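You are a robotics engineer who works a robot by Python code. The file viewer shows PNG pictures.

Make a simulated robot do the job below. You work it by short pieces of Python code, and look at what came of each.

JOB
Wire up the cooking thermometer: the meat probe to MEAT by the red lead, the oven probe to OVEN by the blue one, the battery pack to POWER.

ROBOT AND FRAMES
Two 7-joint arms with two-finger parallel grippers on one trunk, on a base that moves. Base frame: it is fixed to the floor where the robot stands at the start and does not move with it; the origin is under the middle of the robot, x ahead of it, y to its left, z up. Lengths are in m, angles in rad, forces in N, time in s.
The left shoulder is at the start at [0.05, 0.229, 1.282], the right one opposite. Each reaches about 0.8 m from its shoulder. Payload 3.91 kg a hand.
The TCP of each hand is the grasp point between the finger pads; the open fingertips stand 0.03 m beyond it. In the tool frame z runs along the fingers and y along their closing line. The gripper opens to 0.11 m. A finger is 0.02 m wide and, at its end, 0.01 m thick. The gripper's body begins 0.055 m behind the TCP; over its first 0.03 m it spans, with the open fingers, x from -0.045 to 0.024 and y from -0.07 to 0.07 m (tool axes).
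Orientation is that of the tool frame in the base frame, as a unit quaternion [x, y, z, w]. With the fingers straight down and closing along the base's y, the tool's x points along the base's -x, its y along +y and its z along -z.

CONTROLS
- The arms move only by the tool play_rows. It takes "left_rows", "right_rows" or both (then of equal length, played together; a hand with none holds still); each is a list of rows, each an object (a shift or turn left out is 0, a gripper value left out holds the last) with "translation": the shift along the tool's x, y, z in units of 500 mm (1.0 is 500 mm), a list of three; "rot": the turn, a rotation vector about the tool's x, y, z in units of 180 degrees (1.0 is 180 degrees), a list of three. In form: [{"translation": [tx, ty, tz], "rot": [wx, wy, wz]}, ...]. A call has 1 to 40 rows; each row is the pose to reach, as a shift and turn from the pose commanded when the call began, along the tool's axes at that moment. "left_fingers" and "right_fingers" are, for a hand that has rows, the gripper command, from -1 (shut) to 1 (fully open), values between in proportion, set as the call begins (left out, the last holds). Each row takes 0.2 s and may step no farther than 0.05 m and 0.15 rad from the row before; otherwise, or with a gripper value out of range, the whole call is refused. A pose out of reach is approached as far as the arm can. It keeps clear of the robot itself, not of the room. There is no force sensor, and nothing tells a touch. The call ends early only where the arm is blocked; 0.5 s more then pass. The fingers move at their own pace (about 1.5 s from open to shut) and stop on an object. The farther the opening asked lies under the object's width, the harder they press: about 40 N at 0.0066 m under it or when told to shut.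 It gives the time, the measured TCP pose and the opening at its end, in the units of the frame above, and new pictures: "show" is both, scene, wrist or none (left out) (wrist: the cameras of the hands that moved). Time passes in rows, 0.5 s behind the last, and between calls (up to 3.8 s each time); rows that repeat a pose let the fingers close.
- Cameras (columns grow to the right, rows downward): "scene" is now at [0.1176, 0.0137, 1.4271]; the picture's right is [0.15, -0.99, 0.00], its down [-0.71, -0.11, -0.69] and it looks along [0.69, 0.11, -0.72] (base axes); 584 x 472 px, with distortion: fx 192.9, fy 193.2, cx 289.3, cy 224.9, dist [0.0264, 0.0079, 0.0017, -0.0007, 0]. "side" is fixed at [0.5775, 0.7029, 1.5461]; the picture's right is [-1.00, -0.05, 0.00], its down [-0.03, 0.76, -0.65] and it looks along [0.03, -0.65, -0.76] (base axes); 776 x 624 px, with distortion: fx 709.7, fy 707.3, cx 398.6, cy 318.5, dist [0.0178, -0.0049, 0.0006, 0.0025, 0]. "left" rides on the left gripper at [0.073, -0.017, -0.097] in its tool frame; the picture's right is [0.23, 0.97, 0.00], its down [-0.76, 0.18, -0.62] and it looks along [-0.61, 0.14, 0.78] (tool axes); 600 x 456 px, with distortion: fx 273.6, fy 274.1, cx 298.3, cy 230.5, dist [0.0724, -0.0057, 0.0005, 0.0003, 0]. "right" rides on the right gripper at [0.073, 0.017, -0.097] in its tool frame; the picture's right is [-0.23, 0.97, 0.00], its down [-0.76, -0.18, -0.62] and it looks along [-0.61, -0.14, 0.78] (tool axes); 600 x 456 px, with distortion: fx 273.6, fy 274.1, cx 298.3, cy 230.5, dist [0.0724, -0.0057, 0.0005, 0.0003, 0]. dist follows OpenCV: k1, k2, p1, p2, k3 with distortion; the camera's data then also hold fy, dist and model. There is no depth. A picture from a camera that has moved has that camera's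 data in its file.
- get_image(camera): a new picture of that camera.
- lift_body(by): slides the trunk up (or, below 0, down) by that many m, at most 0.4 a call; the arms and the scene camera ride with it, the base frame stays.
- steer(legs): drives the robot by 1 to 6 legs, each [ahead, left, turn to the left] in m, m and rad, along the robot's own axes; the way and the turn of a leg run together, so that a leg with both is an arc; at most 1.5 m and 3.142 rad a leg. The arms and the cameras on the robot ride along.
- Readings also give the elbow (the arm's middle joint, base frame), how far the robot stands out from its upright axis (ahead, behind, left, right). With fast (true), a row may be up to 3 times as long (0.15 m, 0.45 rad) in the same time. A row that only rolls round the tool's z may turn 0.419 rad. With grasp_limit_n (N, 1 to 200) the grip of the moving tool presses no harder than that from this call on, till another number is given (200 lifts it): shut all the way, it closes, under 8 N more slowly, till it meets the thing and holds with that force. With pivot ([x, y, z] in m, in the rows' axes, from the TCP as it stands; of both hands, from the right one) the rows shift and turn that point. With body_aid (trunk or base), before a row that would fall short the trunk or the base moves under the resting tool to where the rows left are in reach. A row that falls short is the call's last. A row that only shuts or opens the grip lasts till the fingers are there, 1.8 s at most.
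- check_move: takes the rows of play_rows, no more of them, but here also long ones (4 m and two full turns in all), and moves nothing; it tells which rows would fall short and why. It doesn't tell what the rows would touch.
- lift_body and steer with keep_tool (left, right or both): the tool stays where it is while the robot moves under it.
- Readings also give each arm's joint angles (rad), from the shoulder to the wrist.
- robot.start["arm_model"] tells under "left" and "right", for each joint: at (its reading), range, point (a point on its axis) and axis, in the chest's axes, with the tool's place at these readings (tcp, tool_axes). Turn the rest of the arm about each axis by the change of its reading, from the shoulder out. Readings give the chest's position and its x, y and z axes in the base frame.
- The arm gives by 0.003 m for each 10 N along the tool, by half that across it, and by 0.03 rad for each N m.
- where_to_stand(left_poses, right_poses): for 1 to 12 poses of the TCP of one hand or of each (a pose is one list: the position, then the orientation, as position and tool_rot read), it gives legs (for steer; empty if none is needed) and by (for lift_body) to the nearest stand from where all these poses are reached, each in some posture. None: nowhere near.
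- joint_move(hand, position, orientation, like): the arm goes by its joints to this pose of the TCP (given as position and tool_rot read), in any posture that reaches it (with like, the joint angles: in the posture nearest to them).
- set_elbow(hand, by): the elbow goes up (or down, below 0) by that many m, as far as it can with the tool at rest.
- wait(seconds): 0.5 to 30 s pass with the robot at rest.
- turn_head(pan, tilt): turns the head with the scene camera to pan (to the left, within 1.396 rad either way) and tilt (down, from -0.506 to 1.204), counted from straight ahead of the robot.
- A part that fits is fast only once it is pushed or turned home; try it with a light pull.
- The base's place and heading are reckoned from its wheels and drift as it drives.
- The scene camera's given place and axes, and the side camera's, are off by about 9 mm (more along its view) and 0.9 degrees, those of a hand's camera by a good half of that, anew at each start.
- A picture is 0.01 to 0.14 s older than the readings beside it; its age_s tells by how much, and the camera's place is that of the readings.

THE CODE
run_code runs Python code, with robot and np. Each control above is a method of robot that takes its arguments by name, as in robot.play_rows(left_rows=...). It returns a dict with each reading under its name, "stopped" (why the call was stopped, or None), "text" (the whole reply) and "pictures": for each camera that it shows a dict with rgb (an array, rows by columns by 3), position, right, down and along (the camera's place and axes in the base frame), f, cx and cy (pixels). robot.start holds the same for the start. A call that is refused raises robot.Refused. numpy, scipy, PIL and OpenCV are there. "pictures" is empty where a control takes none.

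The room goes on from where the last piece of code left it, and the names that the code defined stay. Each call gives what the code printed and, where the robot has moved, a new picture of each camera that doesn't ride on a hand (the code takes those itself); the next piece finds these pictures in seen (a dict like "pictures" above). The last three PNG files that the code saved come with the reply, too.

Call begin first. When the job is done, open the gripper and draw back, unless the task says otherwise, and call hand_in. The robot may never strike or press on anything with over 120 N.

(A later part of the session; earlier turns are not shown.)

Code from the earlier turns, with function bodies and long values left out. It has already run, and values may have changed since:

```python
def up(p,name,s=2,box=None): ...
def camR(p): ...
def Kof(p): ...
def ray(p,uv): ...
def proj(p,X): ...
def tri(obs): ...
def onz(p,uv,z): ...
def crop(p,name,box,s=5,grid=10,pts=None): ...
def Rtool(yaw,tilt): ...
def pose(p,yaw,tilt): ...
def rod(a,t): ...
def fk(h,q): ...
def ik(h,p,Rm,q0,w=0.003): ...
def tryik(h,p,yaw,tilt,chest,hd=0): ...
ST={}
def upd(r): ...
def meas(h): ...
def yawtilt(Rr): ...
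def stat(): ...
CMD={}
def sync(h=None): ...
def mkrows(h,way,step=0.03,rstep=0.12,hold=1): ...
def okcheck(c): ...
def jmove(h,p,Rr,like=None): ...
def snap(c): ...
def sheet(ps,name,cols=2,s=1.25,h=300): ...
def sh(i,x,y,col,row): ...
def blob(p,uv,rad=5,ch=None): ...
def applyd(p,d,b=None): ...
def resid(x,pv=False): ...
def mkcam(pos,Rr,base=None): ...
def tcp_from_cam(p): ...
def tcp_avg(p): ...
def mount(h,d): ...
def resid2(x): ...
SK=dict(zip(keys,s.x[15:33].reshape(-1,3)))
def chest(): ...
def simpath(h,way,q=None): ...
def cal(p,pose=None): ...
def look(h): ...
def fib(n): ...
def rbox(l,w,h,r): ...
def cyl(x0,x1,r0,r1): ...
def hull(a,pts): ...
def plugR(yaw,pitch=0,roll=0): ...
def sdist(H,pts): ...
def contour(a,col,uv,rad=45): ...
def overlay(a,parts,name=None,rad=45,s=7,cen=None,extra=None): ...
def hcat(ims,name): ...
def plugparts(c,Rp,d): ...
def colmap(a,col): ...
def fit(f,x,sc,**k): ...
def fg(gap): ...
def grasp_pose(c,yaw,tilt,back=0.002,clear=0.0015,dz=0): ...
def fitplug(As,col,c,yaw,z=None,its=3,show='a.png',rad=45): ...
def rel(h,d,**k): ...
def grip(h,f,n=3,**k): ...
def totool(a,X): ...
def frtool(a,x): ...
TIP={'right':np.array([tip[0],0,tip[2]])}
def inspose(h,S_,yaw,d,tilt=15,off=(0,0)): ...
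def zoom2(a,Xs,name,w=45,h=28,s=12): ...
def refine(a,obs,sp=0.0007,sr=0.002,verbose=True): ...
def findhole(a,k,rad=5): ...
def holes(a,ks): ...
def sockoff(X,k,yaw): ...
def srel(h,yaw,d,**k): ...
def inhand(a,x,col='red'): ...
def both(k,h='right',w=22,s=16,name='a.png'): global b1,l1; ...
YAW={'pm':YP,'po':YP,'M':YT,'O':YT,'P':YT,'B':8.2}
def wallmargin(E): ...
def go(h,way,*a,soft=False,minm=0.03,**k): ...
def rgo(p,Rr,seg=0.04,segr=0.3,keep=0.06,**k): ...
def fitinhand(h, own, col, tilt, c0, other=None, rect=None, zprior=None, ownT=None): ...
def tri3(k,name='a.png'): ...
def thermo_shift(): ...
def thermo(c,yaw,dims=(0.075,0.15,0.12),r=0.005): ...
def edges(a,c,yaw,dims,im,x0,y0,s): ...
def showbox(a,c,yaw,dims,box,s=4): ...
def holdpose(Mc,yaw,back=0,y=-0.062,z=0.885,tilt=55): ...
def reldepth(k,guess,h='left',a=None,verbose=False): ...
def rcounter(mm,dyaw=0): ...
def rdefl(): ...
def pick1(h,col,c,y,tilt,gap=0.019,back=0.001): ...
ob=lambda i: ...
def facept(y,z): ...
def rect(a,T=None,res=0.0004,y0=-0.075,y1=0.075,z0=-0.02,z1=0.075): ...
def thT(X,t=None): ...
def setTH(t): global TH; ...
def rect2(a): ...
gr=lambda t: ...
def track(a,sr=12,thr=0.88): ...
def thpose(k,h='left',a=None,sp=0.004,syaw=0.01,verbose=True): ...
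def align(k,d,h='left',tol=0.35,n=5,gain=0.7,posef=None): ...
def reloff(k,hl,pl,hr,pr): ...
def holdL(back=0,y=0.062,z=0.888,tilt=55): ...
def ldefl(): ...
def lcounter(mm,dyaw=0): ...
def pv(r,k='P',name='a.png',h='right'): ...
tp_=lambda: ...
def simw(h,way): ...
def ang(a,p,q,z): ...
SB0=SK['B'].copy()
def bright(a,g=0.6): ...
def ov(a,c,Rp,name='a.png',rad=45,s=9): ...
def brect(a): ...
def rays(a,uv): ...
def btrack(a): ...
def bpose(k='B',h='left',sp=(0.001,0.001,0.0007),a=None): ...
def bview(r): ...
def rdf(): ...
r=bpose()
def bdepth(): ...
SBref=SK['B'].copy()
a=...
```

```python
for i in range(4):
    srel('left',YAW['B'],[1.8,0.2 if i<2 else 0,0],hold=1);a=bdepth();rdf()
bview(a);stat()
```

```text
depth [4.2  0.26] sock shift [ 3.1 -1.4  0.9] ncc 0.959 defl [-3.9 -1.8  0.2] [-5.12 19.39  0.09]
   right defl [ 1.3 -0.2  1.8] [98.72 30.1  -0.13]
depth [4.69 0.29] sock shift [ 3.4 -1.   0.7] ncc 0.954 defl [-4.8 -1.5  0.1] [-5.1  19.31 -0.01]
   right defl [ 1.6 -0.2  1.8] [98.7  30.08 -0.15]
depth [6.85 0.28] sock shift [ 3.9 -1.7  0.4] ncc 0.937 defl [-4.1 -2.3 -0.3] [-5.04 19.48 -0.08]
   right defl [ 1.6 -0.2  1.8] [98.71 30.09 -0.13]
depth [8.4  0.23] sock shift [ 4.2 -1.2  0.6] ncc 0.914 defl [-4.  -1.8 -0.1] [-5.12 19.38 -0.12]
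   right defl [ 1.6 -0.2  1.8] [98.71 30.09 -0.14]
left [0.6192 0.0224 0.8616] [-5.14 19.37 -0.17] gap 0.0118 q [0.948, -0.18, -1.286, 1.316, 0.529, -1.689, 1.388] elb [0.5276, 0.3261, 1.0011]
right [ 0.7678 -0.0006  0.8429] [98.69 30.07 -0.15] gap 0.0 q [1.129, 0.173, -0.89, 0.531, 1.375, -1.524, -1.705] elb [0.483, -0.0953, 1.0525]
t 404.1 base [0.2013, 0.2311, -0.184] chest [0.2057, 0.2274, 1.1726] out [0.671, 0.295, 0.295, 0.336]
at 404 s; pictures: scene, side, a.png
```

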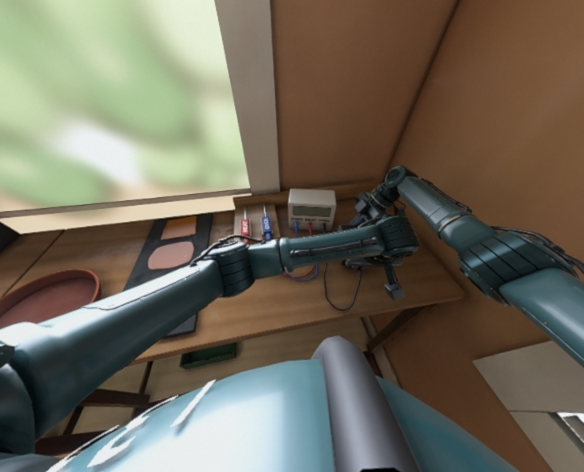

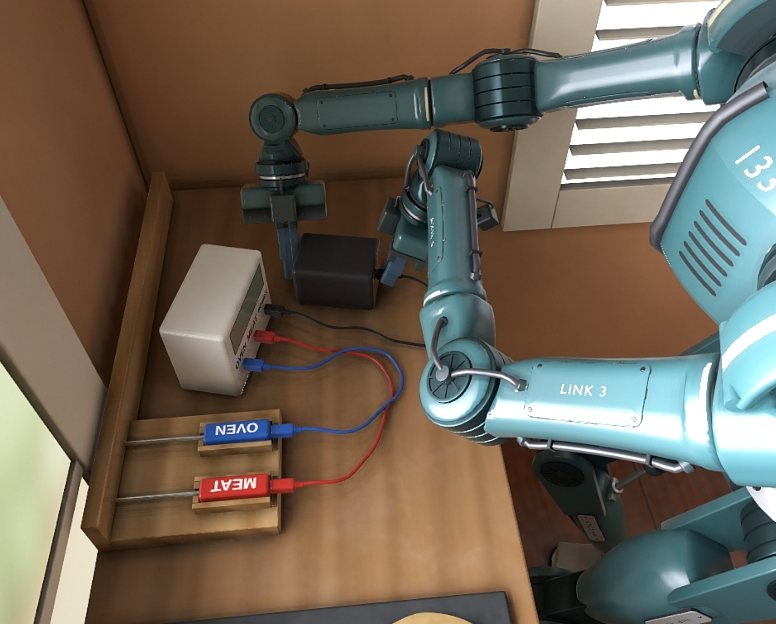

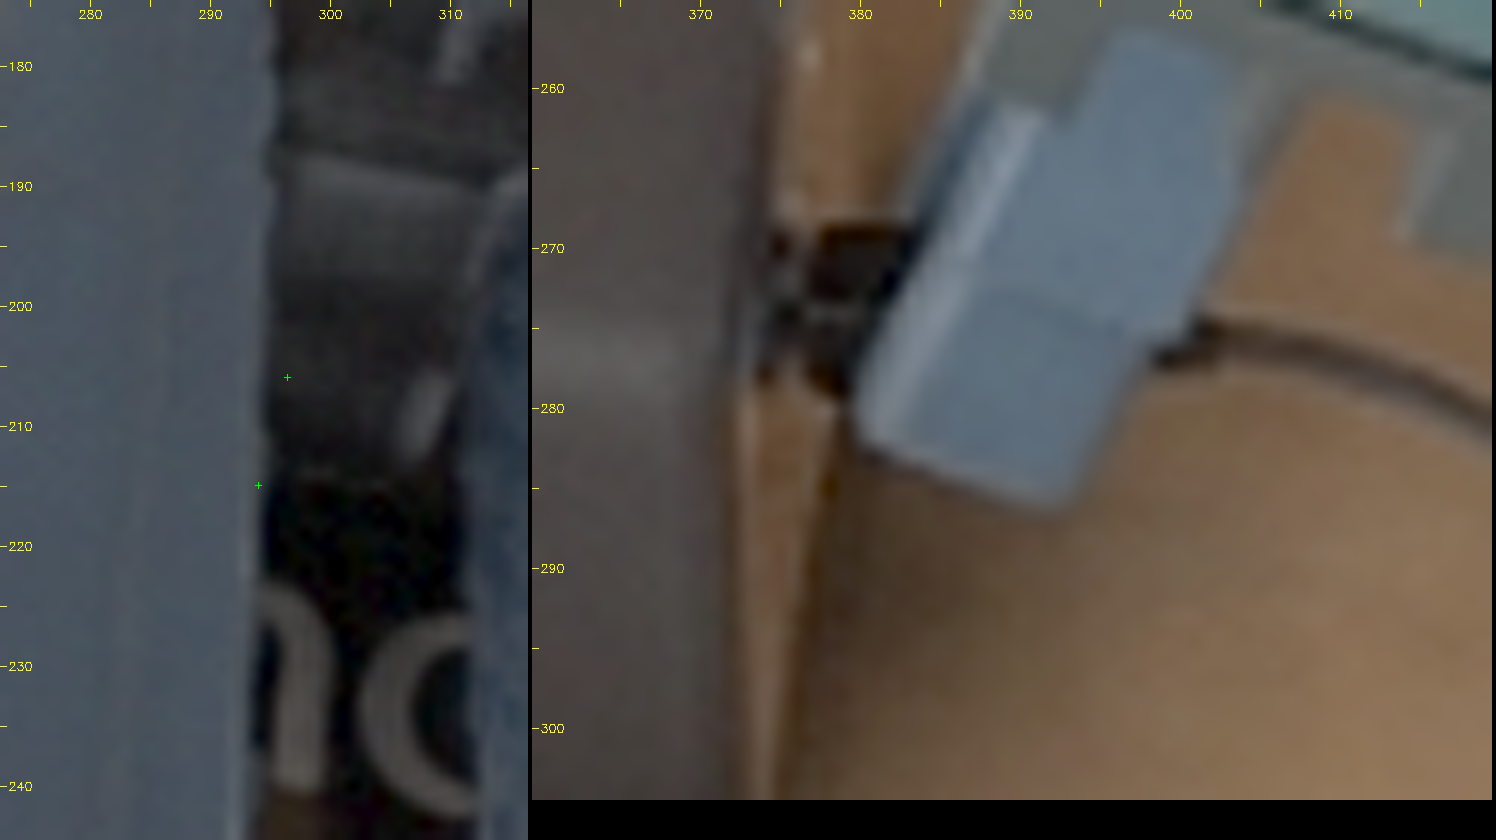

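```python
for i in range(3):
    srel('left',YAW['B'],[1.5,0,0],hold=1);a=bdepth();rdf()
bview(a)
```

```text
depth [8.4 0.2] sock shift [ 4.4 -0.8  0.3] ncc 0.919 defl [-5.2 -1.4 -0.2] [-5.11 19.2  -0.04]
   right defl [2.  0.6 1.7] [98.66 30.02 -0.23]
depth [8.48 0.2 ] sock shift [ 5.6 -0.5 -0.3] ncc 0.927 defl [-5.4 -1.2 -0.8] [-5.07 19.21 -0.01]
   right defl [2.4 0.5 1.7] [98.56 30.01 -0.22]
depth [8.48 0.17] sock shift [ 6.6 -1.3  0. ] ncc 0.926 defl [-5.9 -2.  -0.5] [-4.99 19.15 -0.03]
   right defl [ 3.8 -0.   1.1] [98.63 29.96 -0.37]
at 406 s; pictures: scene, side, a.png
```

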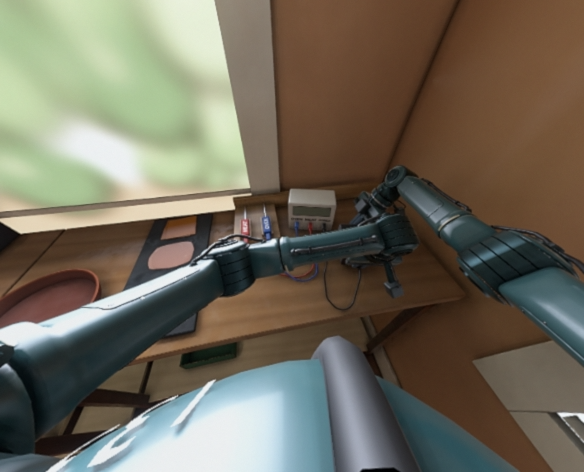

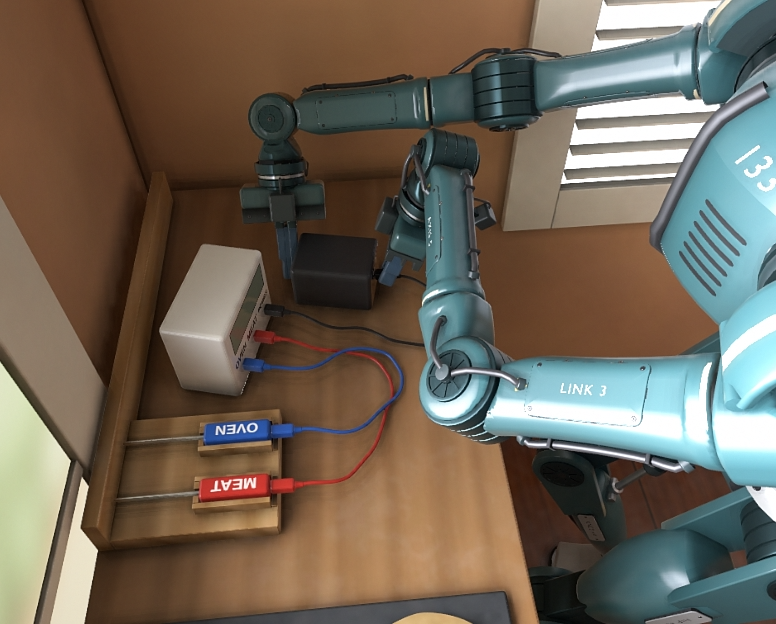

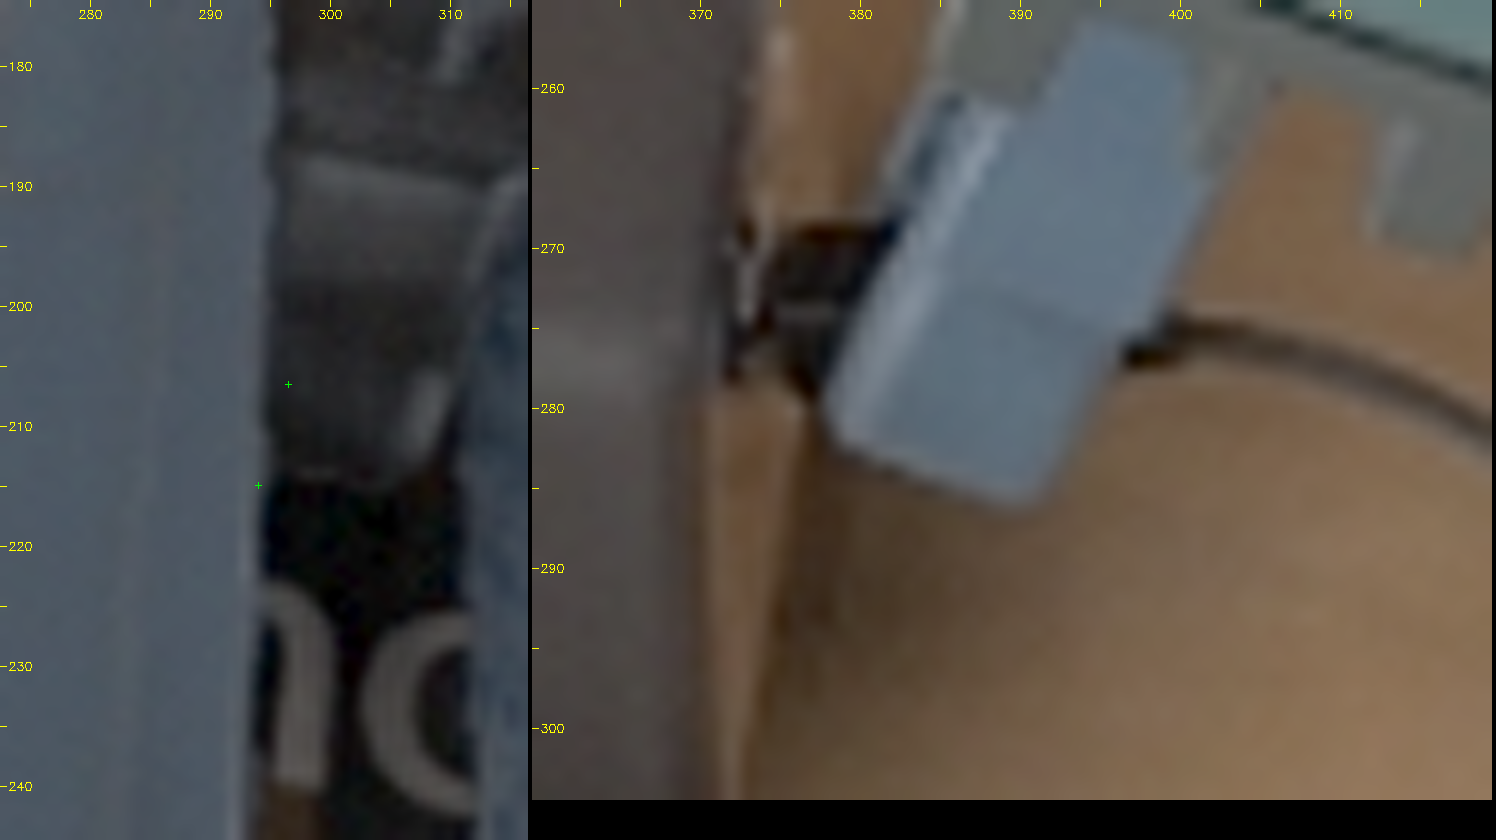

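```python
for i in range(6):
    srel('left',YAW['B'],[-2.2,-0.15,0],hold=1);a=bdepth()
rdf();bview(a)
```

```text
depth [8.48 0.21] sock shift [ 6.  -1.1 -0.1] ncc 0.921 defl [-4.3 -1.7 -0.7] [-4.96 19.27  0.05]
depth [8.63 0.21] sock shift [ 6.2 -0.8  0.4] ncc 0.924 defl [-1.9 -1.2 -0.4] [-4.93 19.58 -0.08]
depth [8.48 0.22] sock shift [ 5.5 -0.8  0.2] ncc 0.923 defl [-0.6 -1.2 -0.7] [-4.87 19.85 -0.01]
depth [8.51 0.22] sock shift [ 3.7 -0.5  0.4] ncc 0.927 defl [-0.3 -0.7 -0.6] [-4.85 20.04  0.13]
depth [8.58 0.22] sock shift [ 3.5 -0.2  0.9] ncc 0.930 defl [ 1.6 -0.3 -0.3] [-4.81 20.21  0.06]
depth [8.52 0.24] sock shift [ 2.9 -0.9  0.7] ncc 0.930 defl [ 3.2 -1.  -0.6] [-4.69 20.33  0.17]
   right defl [0.4 1.2 1.5] [99.06 30.14  0.18]
at 409 s; pictures: scene, side, a.png
```

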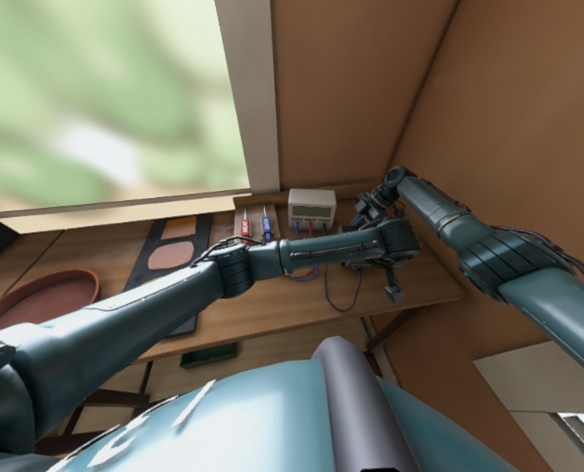

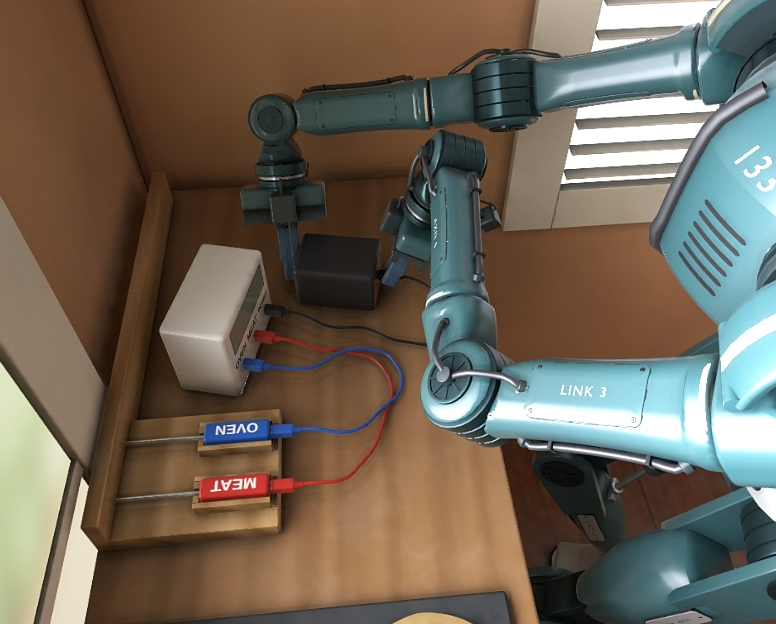

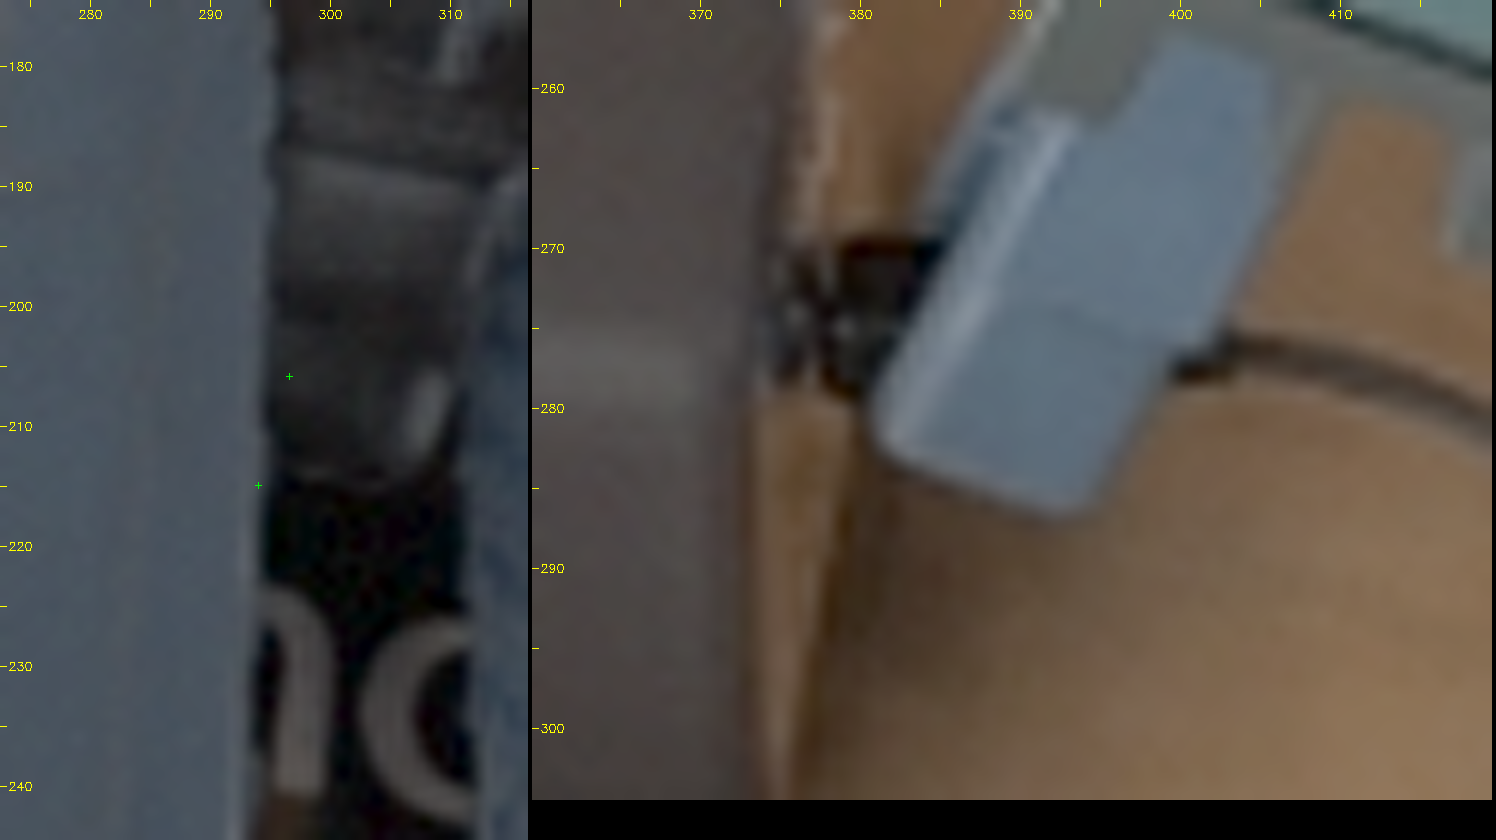

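```python
srel('left',YAW['B'],[3,0,0],hold=1);a=bdepth()
print(grip('left',fg(0.024),2))
p,Rr=CMD['left'];go('left',(p-Rr.apply([0,0,0.04]),Rr),step=0.015)
srel('right',YAW['B'],[4,0,0],hold=1)
p,Rr=CMD['right'];rgo(p+np.array([0,0,0.07]),Rr,keep=0.05,step=0.015)
grip('left',fg(0.09),1)
go('left',[((0.59,0.06,0.93),Rtool(-30,22)),((0.625,0.075,0.925),Rtool(-88,22))],step=0.02,hold=2)
stat();a=look('left');up(a,'l.png')
u,v=proj(a,SK['B']);crop(bright(a),'a.png',(u-50,v-35,u+40,v+35),12,5)
```

```text
depth [8.52 0.21] sock shift [ 3.2 -1.3  1.3] ncc 0.926 defl [ 0.6 -1.2  0.2] [-4.82 20.11  0.05]
0.0236
elbow [0.4876, -0.1101, 1.0722] 0.085
left [0.6249 0.0746 0.9247] [-88.    22.02   0.11] gap 0.0895 q [1.101, 0.204, -1.236, 1.632, 1.134, -1.424, -0.056] elb [0.577, 0.439, 1.0375]
right [0.7729 0.0015 0.9114] [99.02 30.11  0.1 ] gap 0.0 q [1.194, 0.216, -0.855, 0.668, 1.381, -1.648, -1.583] elb [0.4886, -0.1101, 1.0725]
t 419.0 base [0.2013, 0.2311, -0.184] chest [0.2058, 0.2275, 1.1722] out [0.679, 0.295, 0.334, 0.351]
at 419 s; pictures: scene, side, l.png, a.png
```

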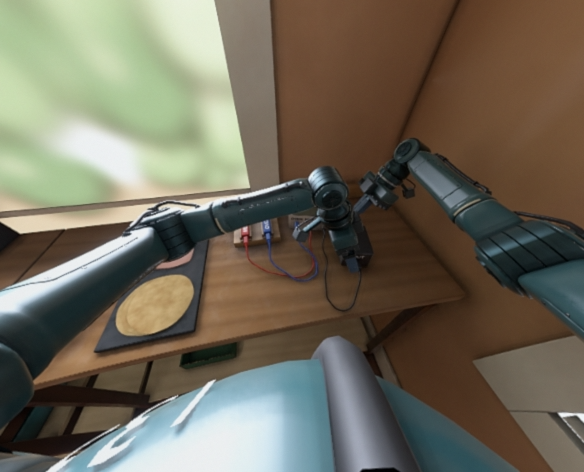

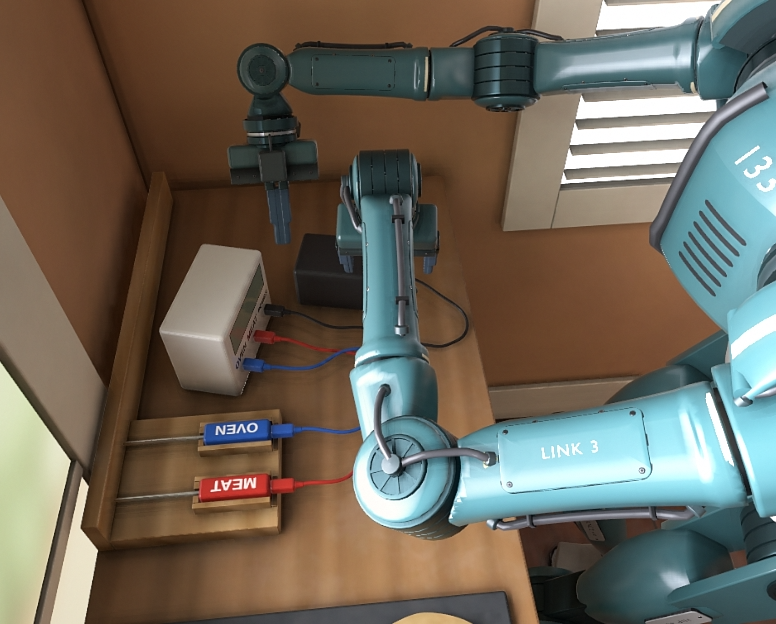

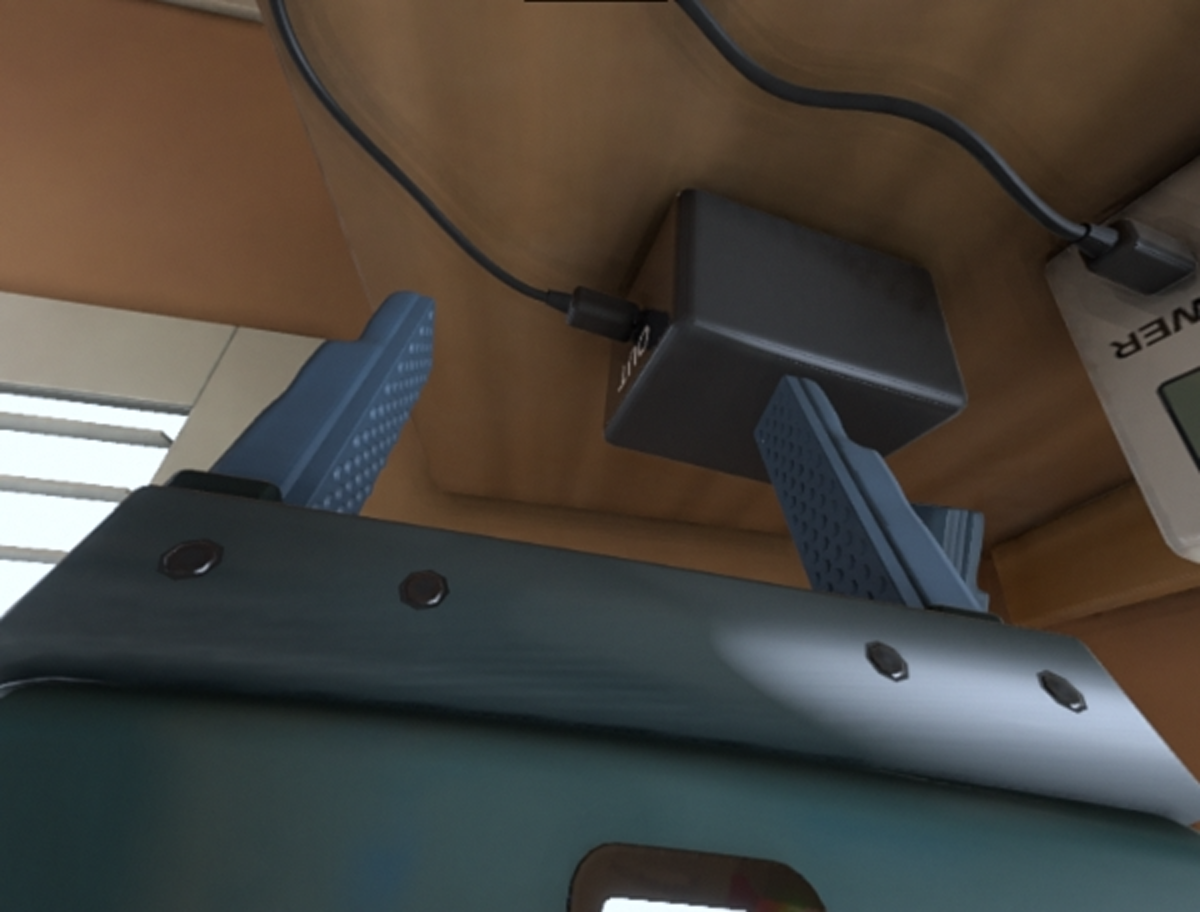

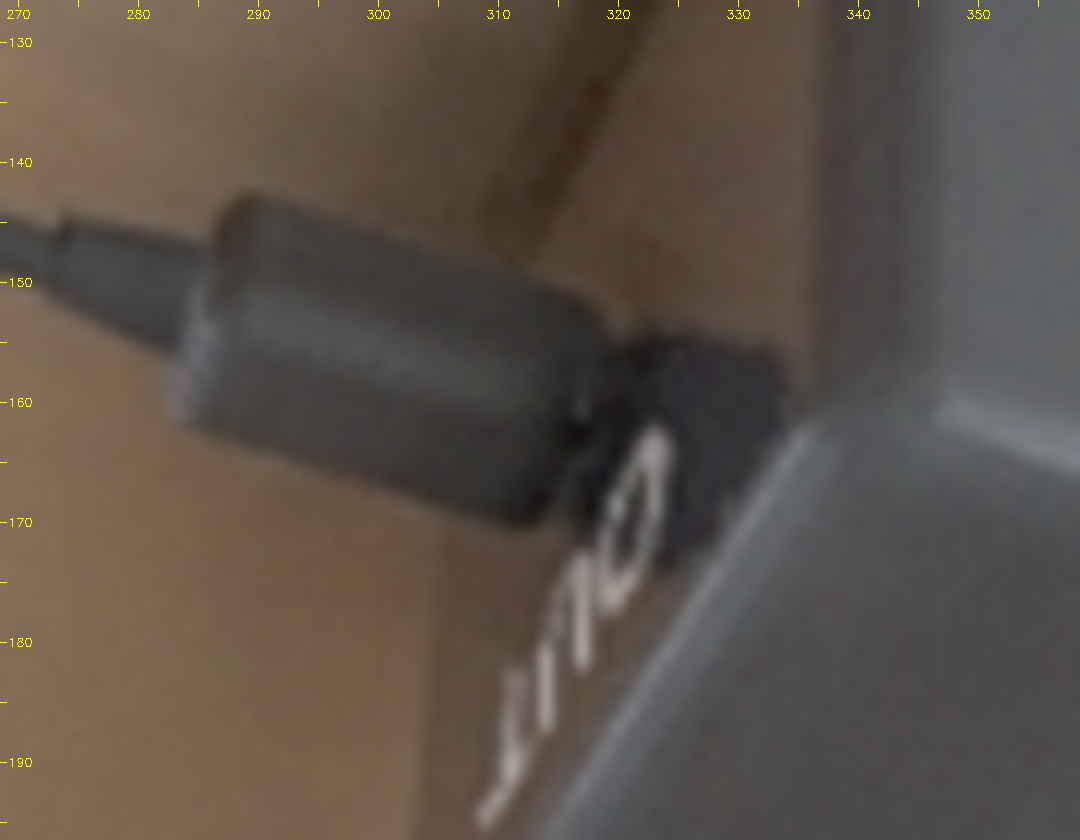

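```python
go('left',((0.63,0.13,0.93),Rtool(-92,25)),step=0.02)
rgo((0.765,-0.01,0.99),Rtool(90,22),keep=0.055,step=0.02)
go('left',((0.668,0.10,0.905),Rtool(-94.7,25)),step=0.02,hold=2)
e1=look('left');print(plugR(YAW['B']).inv().apply(np.array(e1['position'])-SK['B']))
u,v=proj(e1,SK['B']);crop(bright(e1),'a.png',(u-50,v-30,u+30,v+30),12,5)
go('left',[((0.70,0.20,0.96),Rtool(-96.7,25)),((0.80,0.225,0.965),Rtool(-96.7,15))],step=0.025,hold=2)
e2=look('left');print(plugR(YAW['P']).inv().apply(np.array(e2['position'])-SK['P']));up(e2,'l.png')
u,v=proj(e2,SK['M']);crop(bright(e2,0.75),'b.png',(u-70,v-75,u+50,v+60),7,5);stat()
```

```text
wall margin pred 0.064 got 0.063
wall margin pred 0.051 got 0.054
elbow [0.4828, -0.1419, 1.0983] 0.054
[0.0012 0.1861 0.1299]
[-0.0258  0.2252  0.2063]
left [0.7953 0.2236 0.9643] [-96.86  14.97   0.08] gap 0.0895 q [1.295, 0.379, -1.134, 1.152, 1.388, -1.578, -0.806] elb [0.5966, 0.4904, 1.0991]
right [ 0.7676 -0.0098  0.9909] [89.86 22.1   0.11] gap 0.0 q [1.272, 0.319, -0.888, 0.953, 1.358, -1.73, -1.223] elb [0.4821, -0.1403, 1.095]
t 425.8 base [0.2013, 0.2311, -0.184] chest [0.2061, 0.2274, 1.1718] out [0.663, 0.295, 0.4, 0.385]
at 426 s; pictures: scene, side, a.png, l.png, b.png
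```

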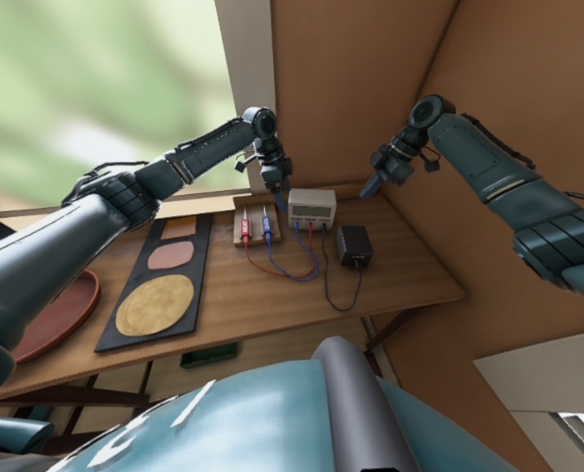

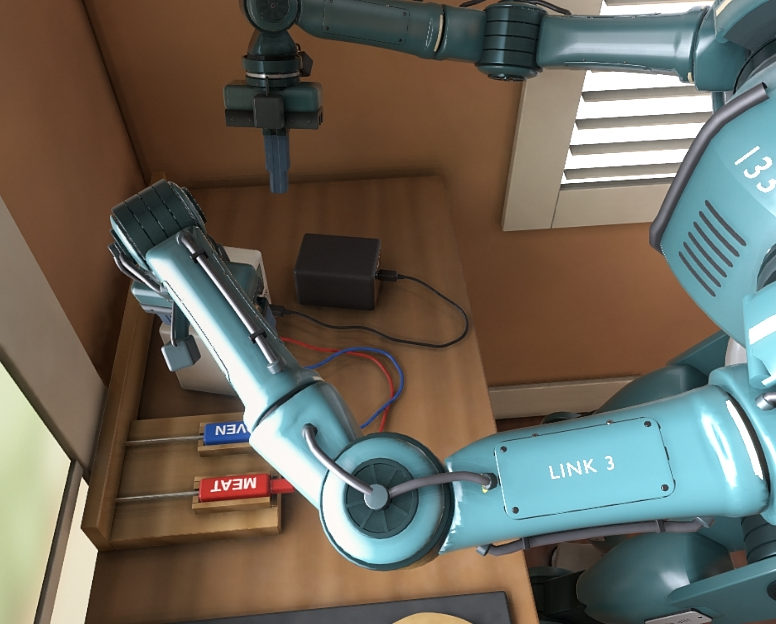

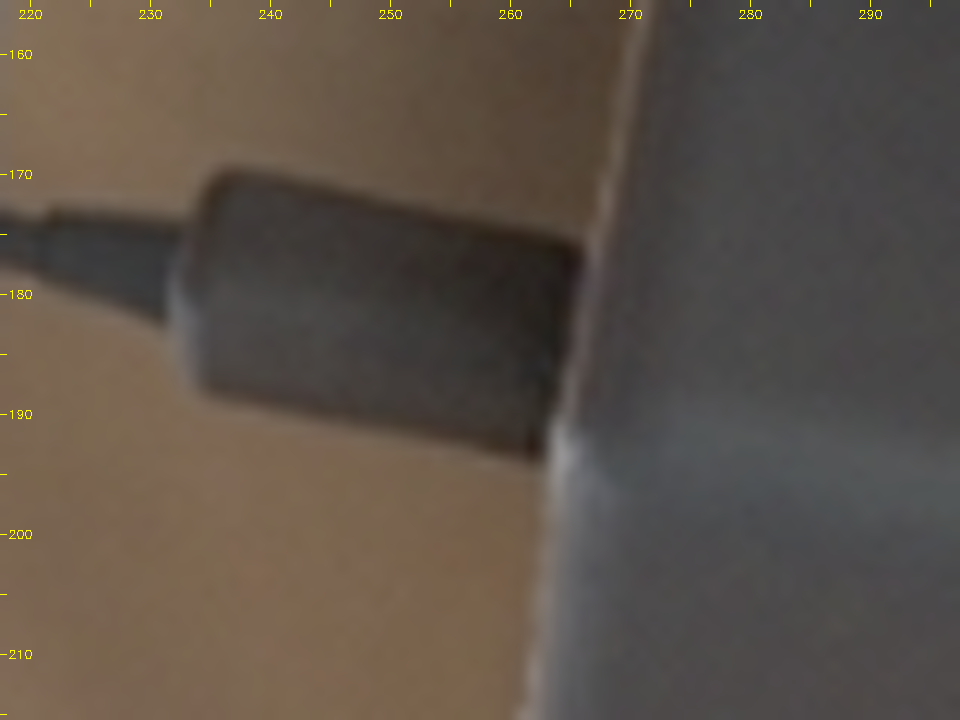

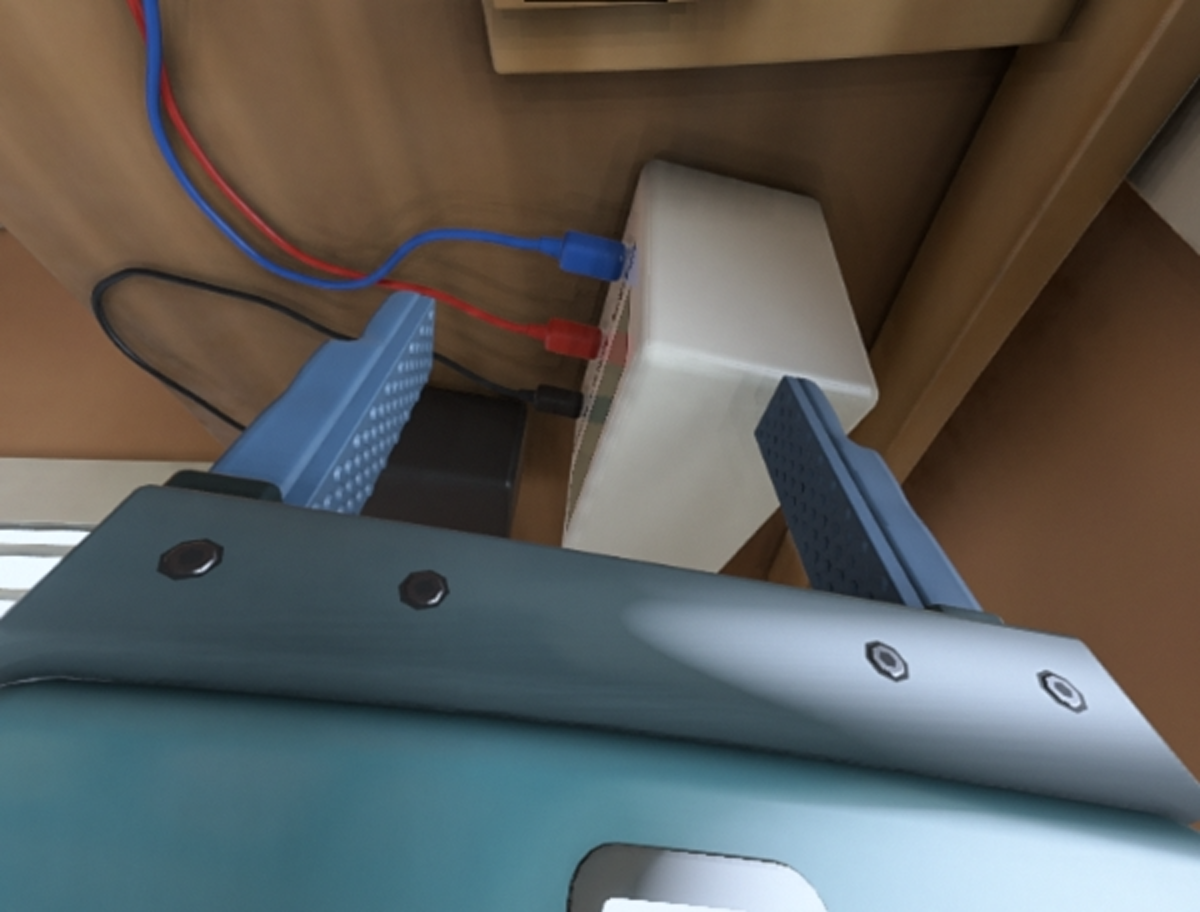

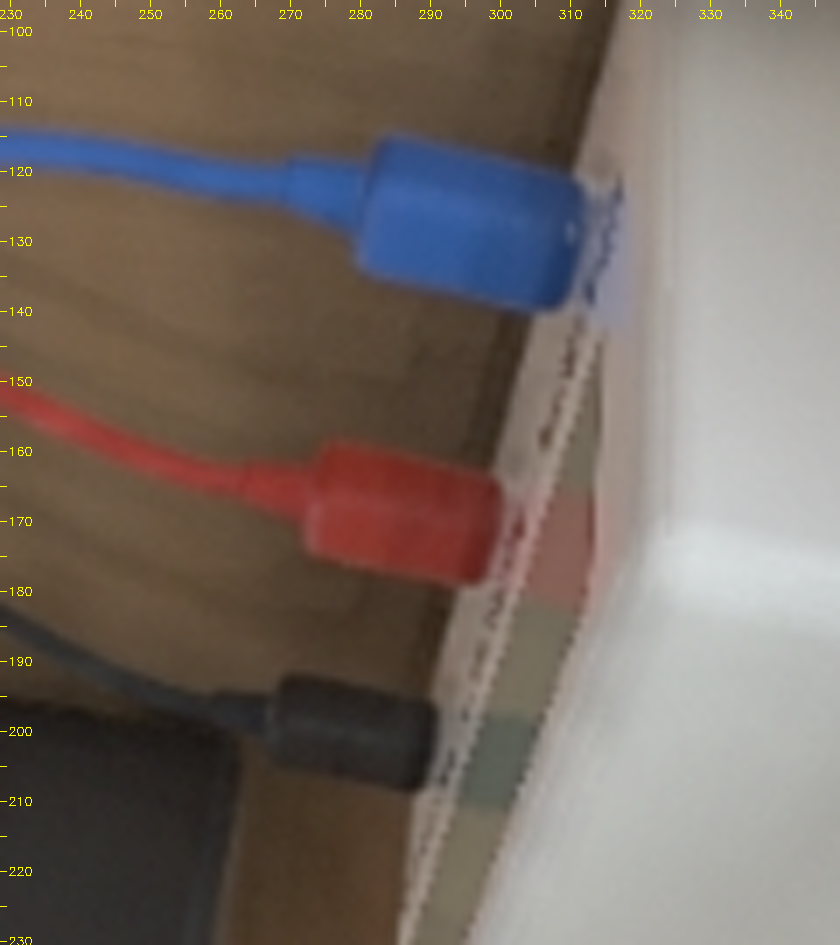

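```python
go('left',[((0.75,0.31,0.97),Rtool(-85,15)),((0.728,0.345,0.925),Rtool(-82,12))],step=0.025,hold=2)
e3=look('left');up(e3,'l.png')
ims=[]
for k in('pm','po'):
    u,v=proj(e3,SK[k]);ims.append(crop(e3,None,(u-65,v-35,u+35,v+35),7,10))
hcat(ims,'a.png')
go('left',[((0.70,0.36,1.0),Rtool(-70,15)),((0.62,0.38,1.04),Rtool(-40,20))],step=0.03,fingers=1)
upd(robot.set_elbow(hand='right',by=-0.06));print(ST['right_elbow'])
simw('right',[((0.72,0.04,1.01),Rtool(55,22)),((0.66,0.08,1.03),Rtool(25,25))])
```

```text
[0.4924, -0.0708, 1.0512]
E [ 0.456 -0.079  0.994] minm 0.116 W [ 0.679 -0.018  1.186] wm 0.150 err 0.0000 [ 0.9   0.11 -0.36  1.53  0.74 -2.   -0.51]
E [ 0.442 -0.104  0.986] minm 0.097 W [0.587 0.046 1.202] wm 0.227 err 0.0000 [ 0.87  0.21 -0.59  1.93  0.74 -2.01  0.32]
at 431 s; pictures: scene, side, l.png, a.png
```

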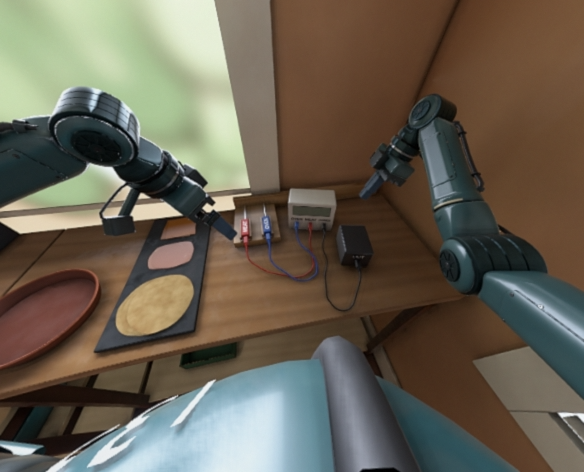

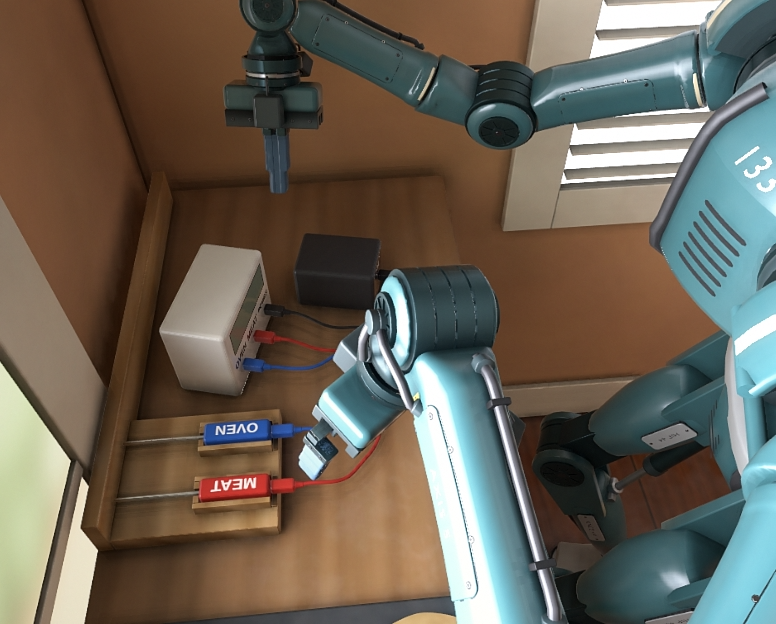

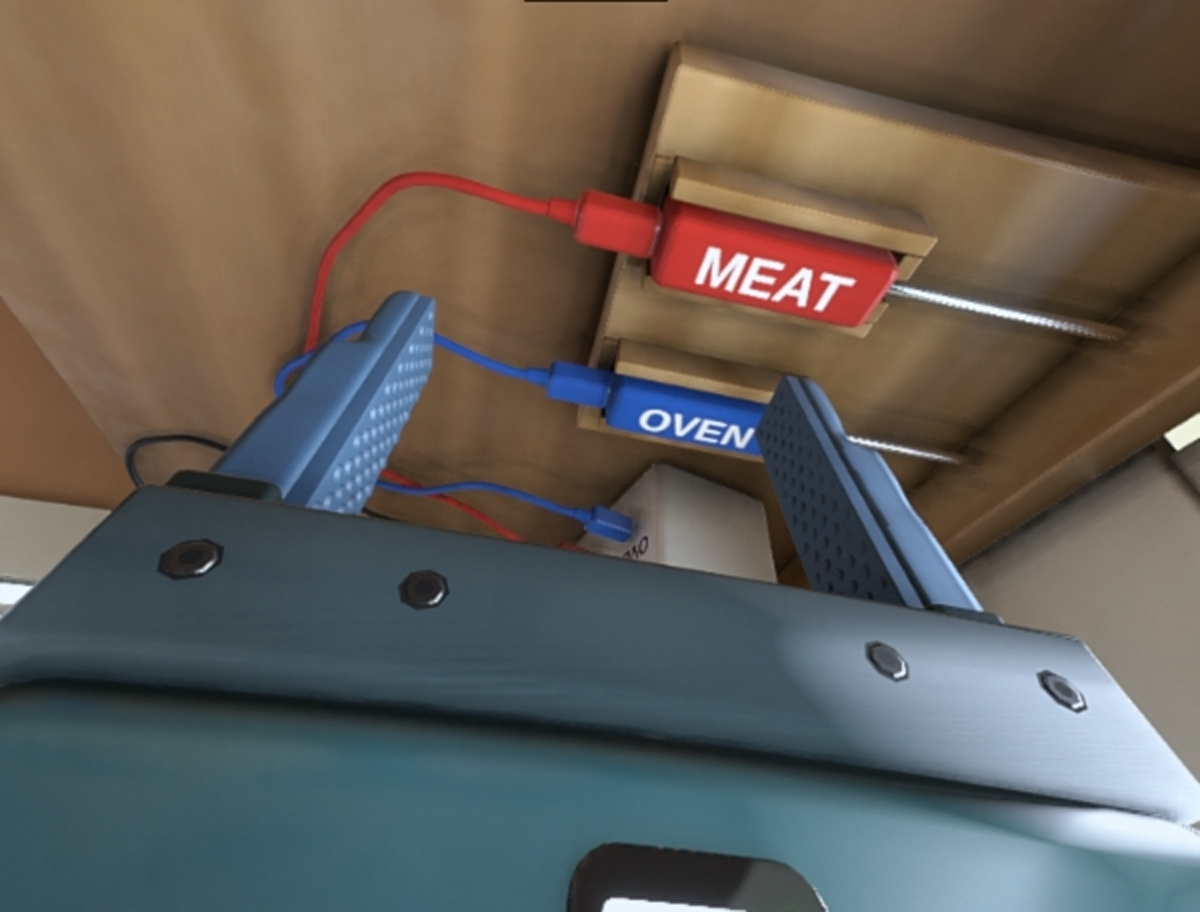

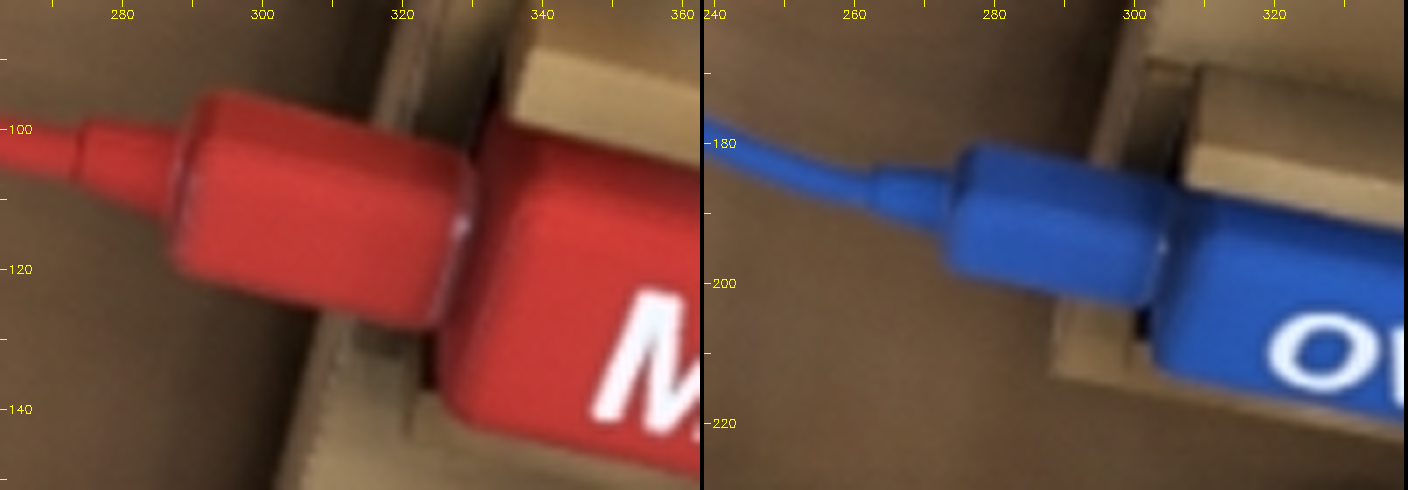

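```python
grip('right',1,2)
rgo((0.72,0.04,1.02),Rtool(55,15),seg=0.05,keep=0.06)
rgo((0.66,0.07,1.04),Rtool(30,14),seg=0.05,keep=0.06)
upd(robot.wait(seconds=2));stat()
sc=snap('scene');crop(sc,'a.png',(215,165,415,335),6,0)
sd=snap('side');crop(sd,'b.png',(90,210,510,560),3,0);print(thermo_shift())
```

```text
elbow [0.4699, -0.102, 1.0276] 0.096
wall margin pred 0.062 got 0.061
elbow [0.4645, -0.1369, 1.0435] 0.061
left [0.6222 0.378  1.0404] [-40.04  20.12  -0.03] gap 0.1095 q [1.152, 1.15, -0.913, 2.32, 1.431, -1.592, 0.578] elb [0.482, 0.6906, 1.1249]
right [0.662  0.0697 1.0401] [29.9  14.04  0.05] gap 0.1099 q [1.087, 0.311, -0.761, 1.775, 1.037, -2.014, 0.356] elb [0.4645, -0.1369, 1.0435]
t 440.2 base [0.2013, 0.2311, -0.184] chest [0.2055, 0.2284, 1.1729] out [0.533, 0.295, 0.573, 0.378]
[[-3.03, -0.51], [-3.51, -0.45], [-3.37, -0.58]]
at 440 s; pictures: scene, side, a.png, b.png
```

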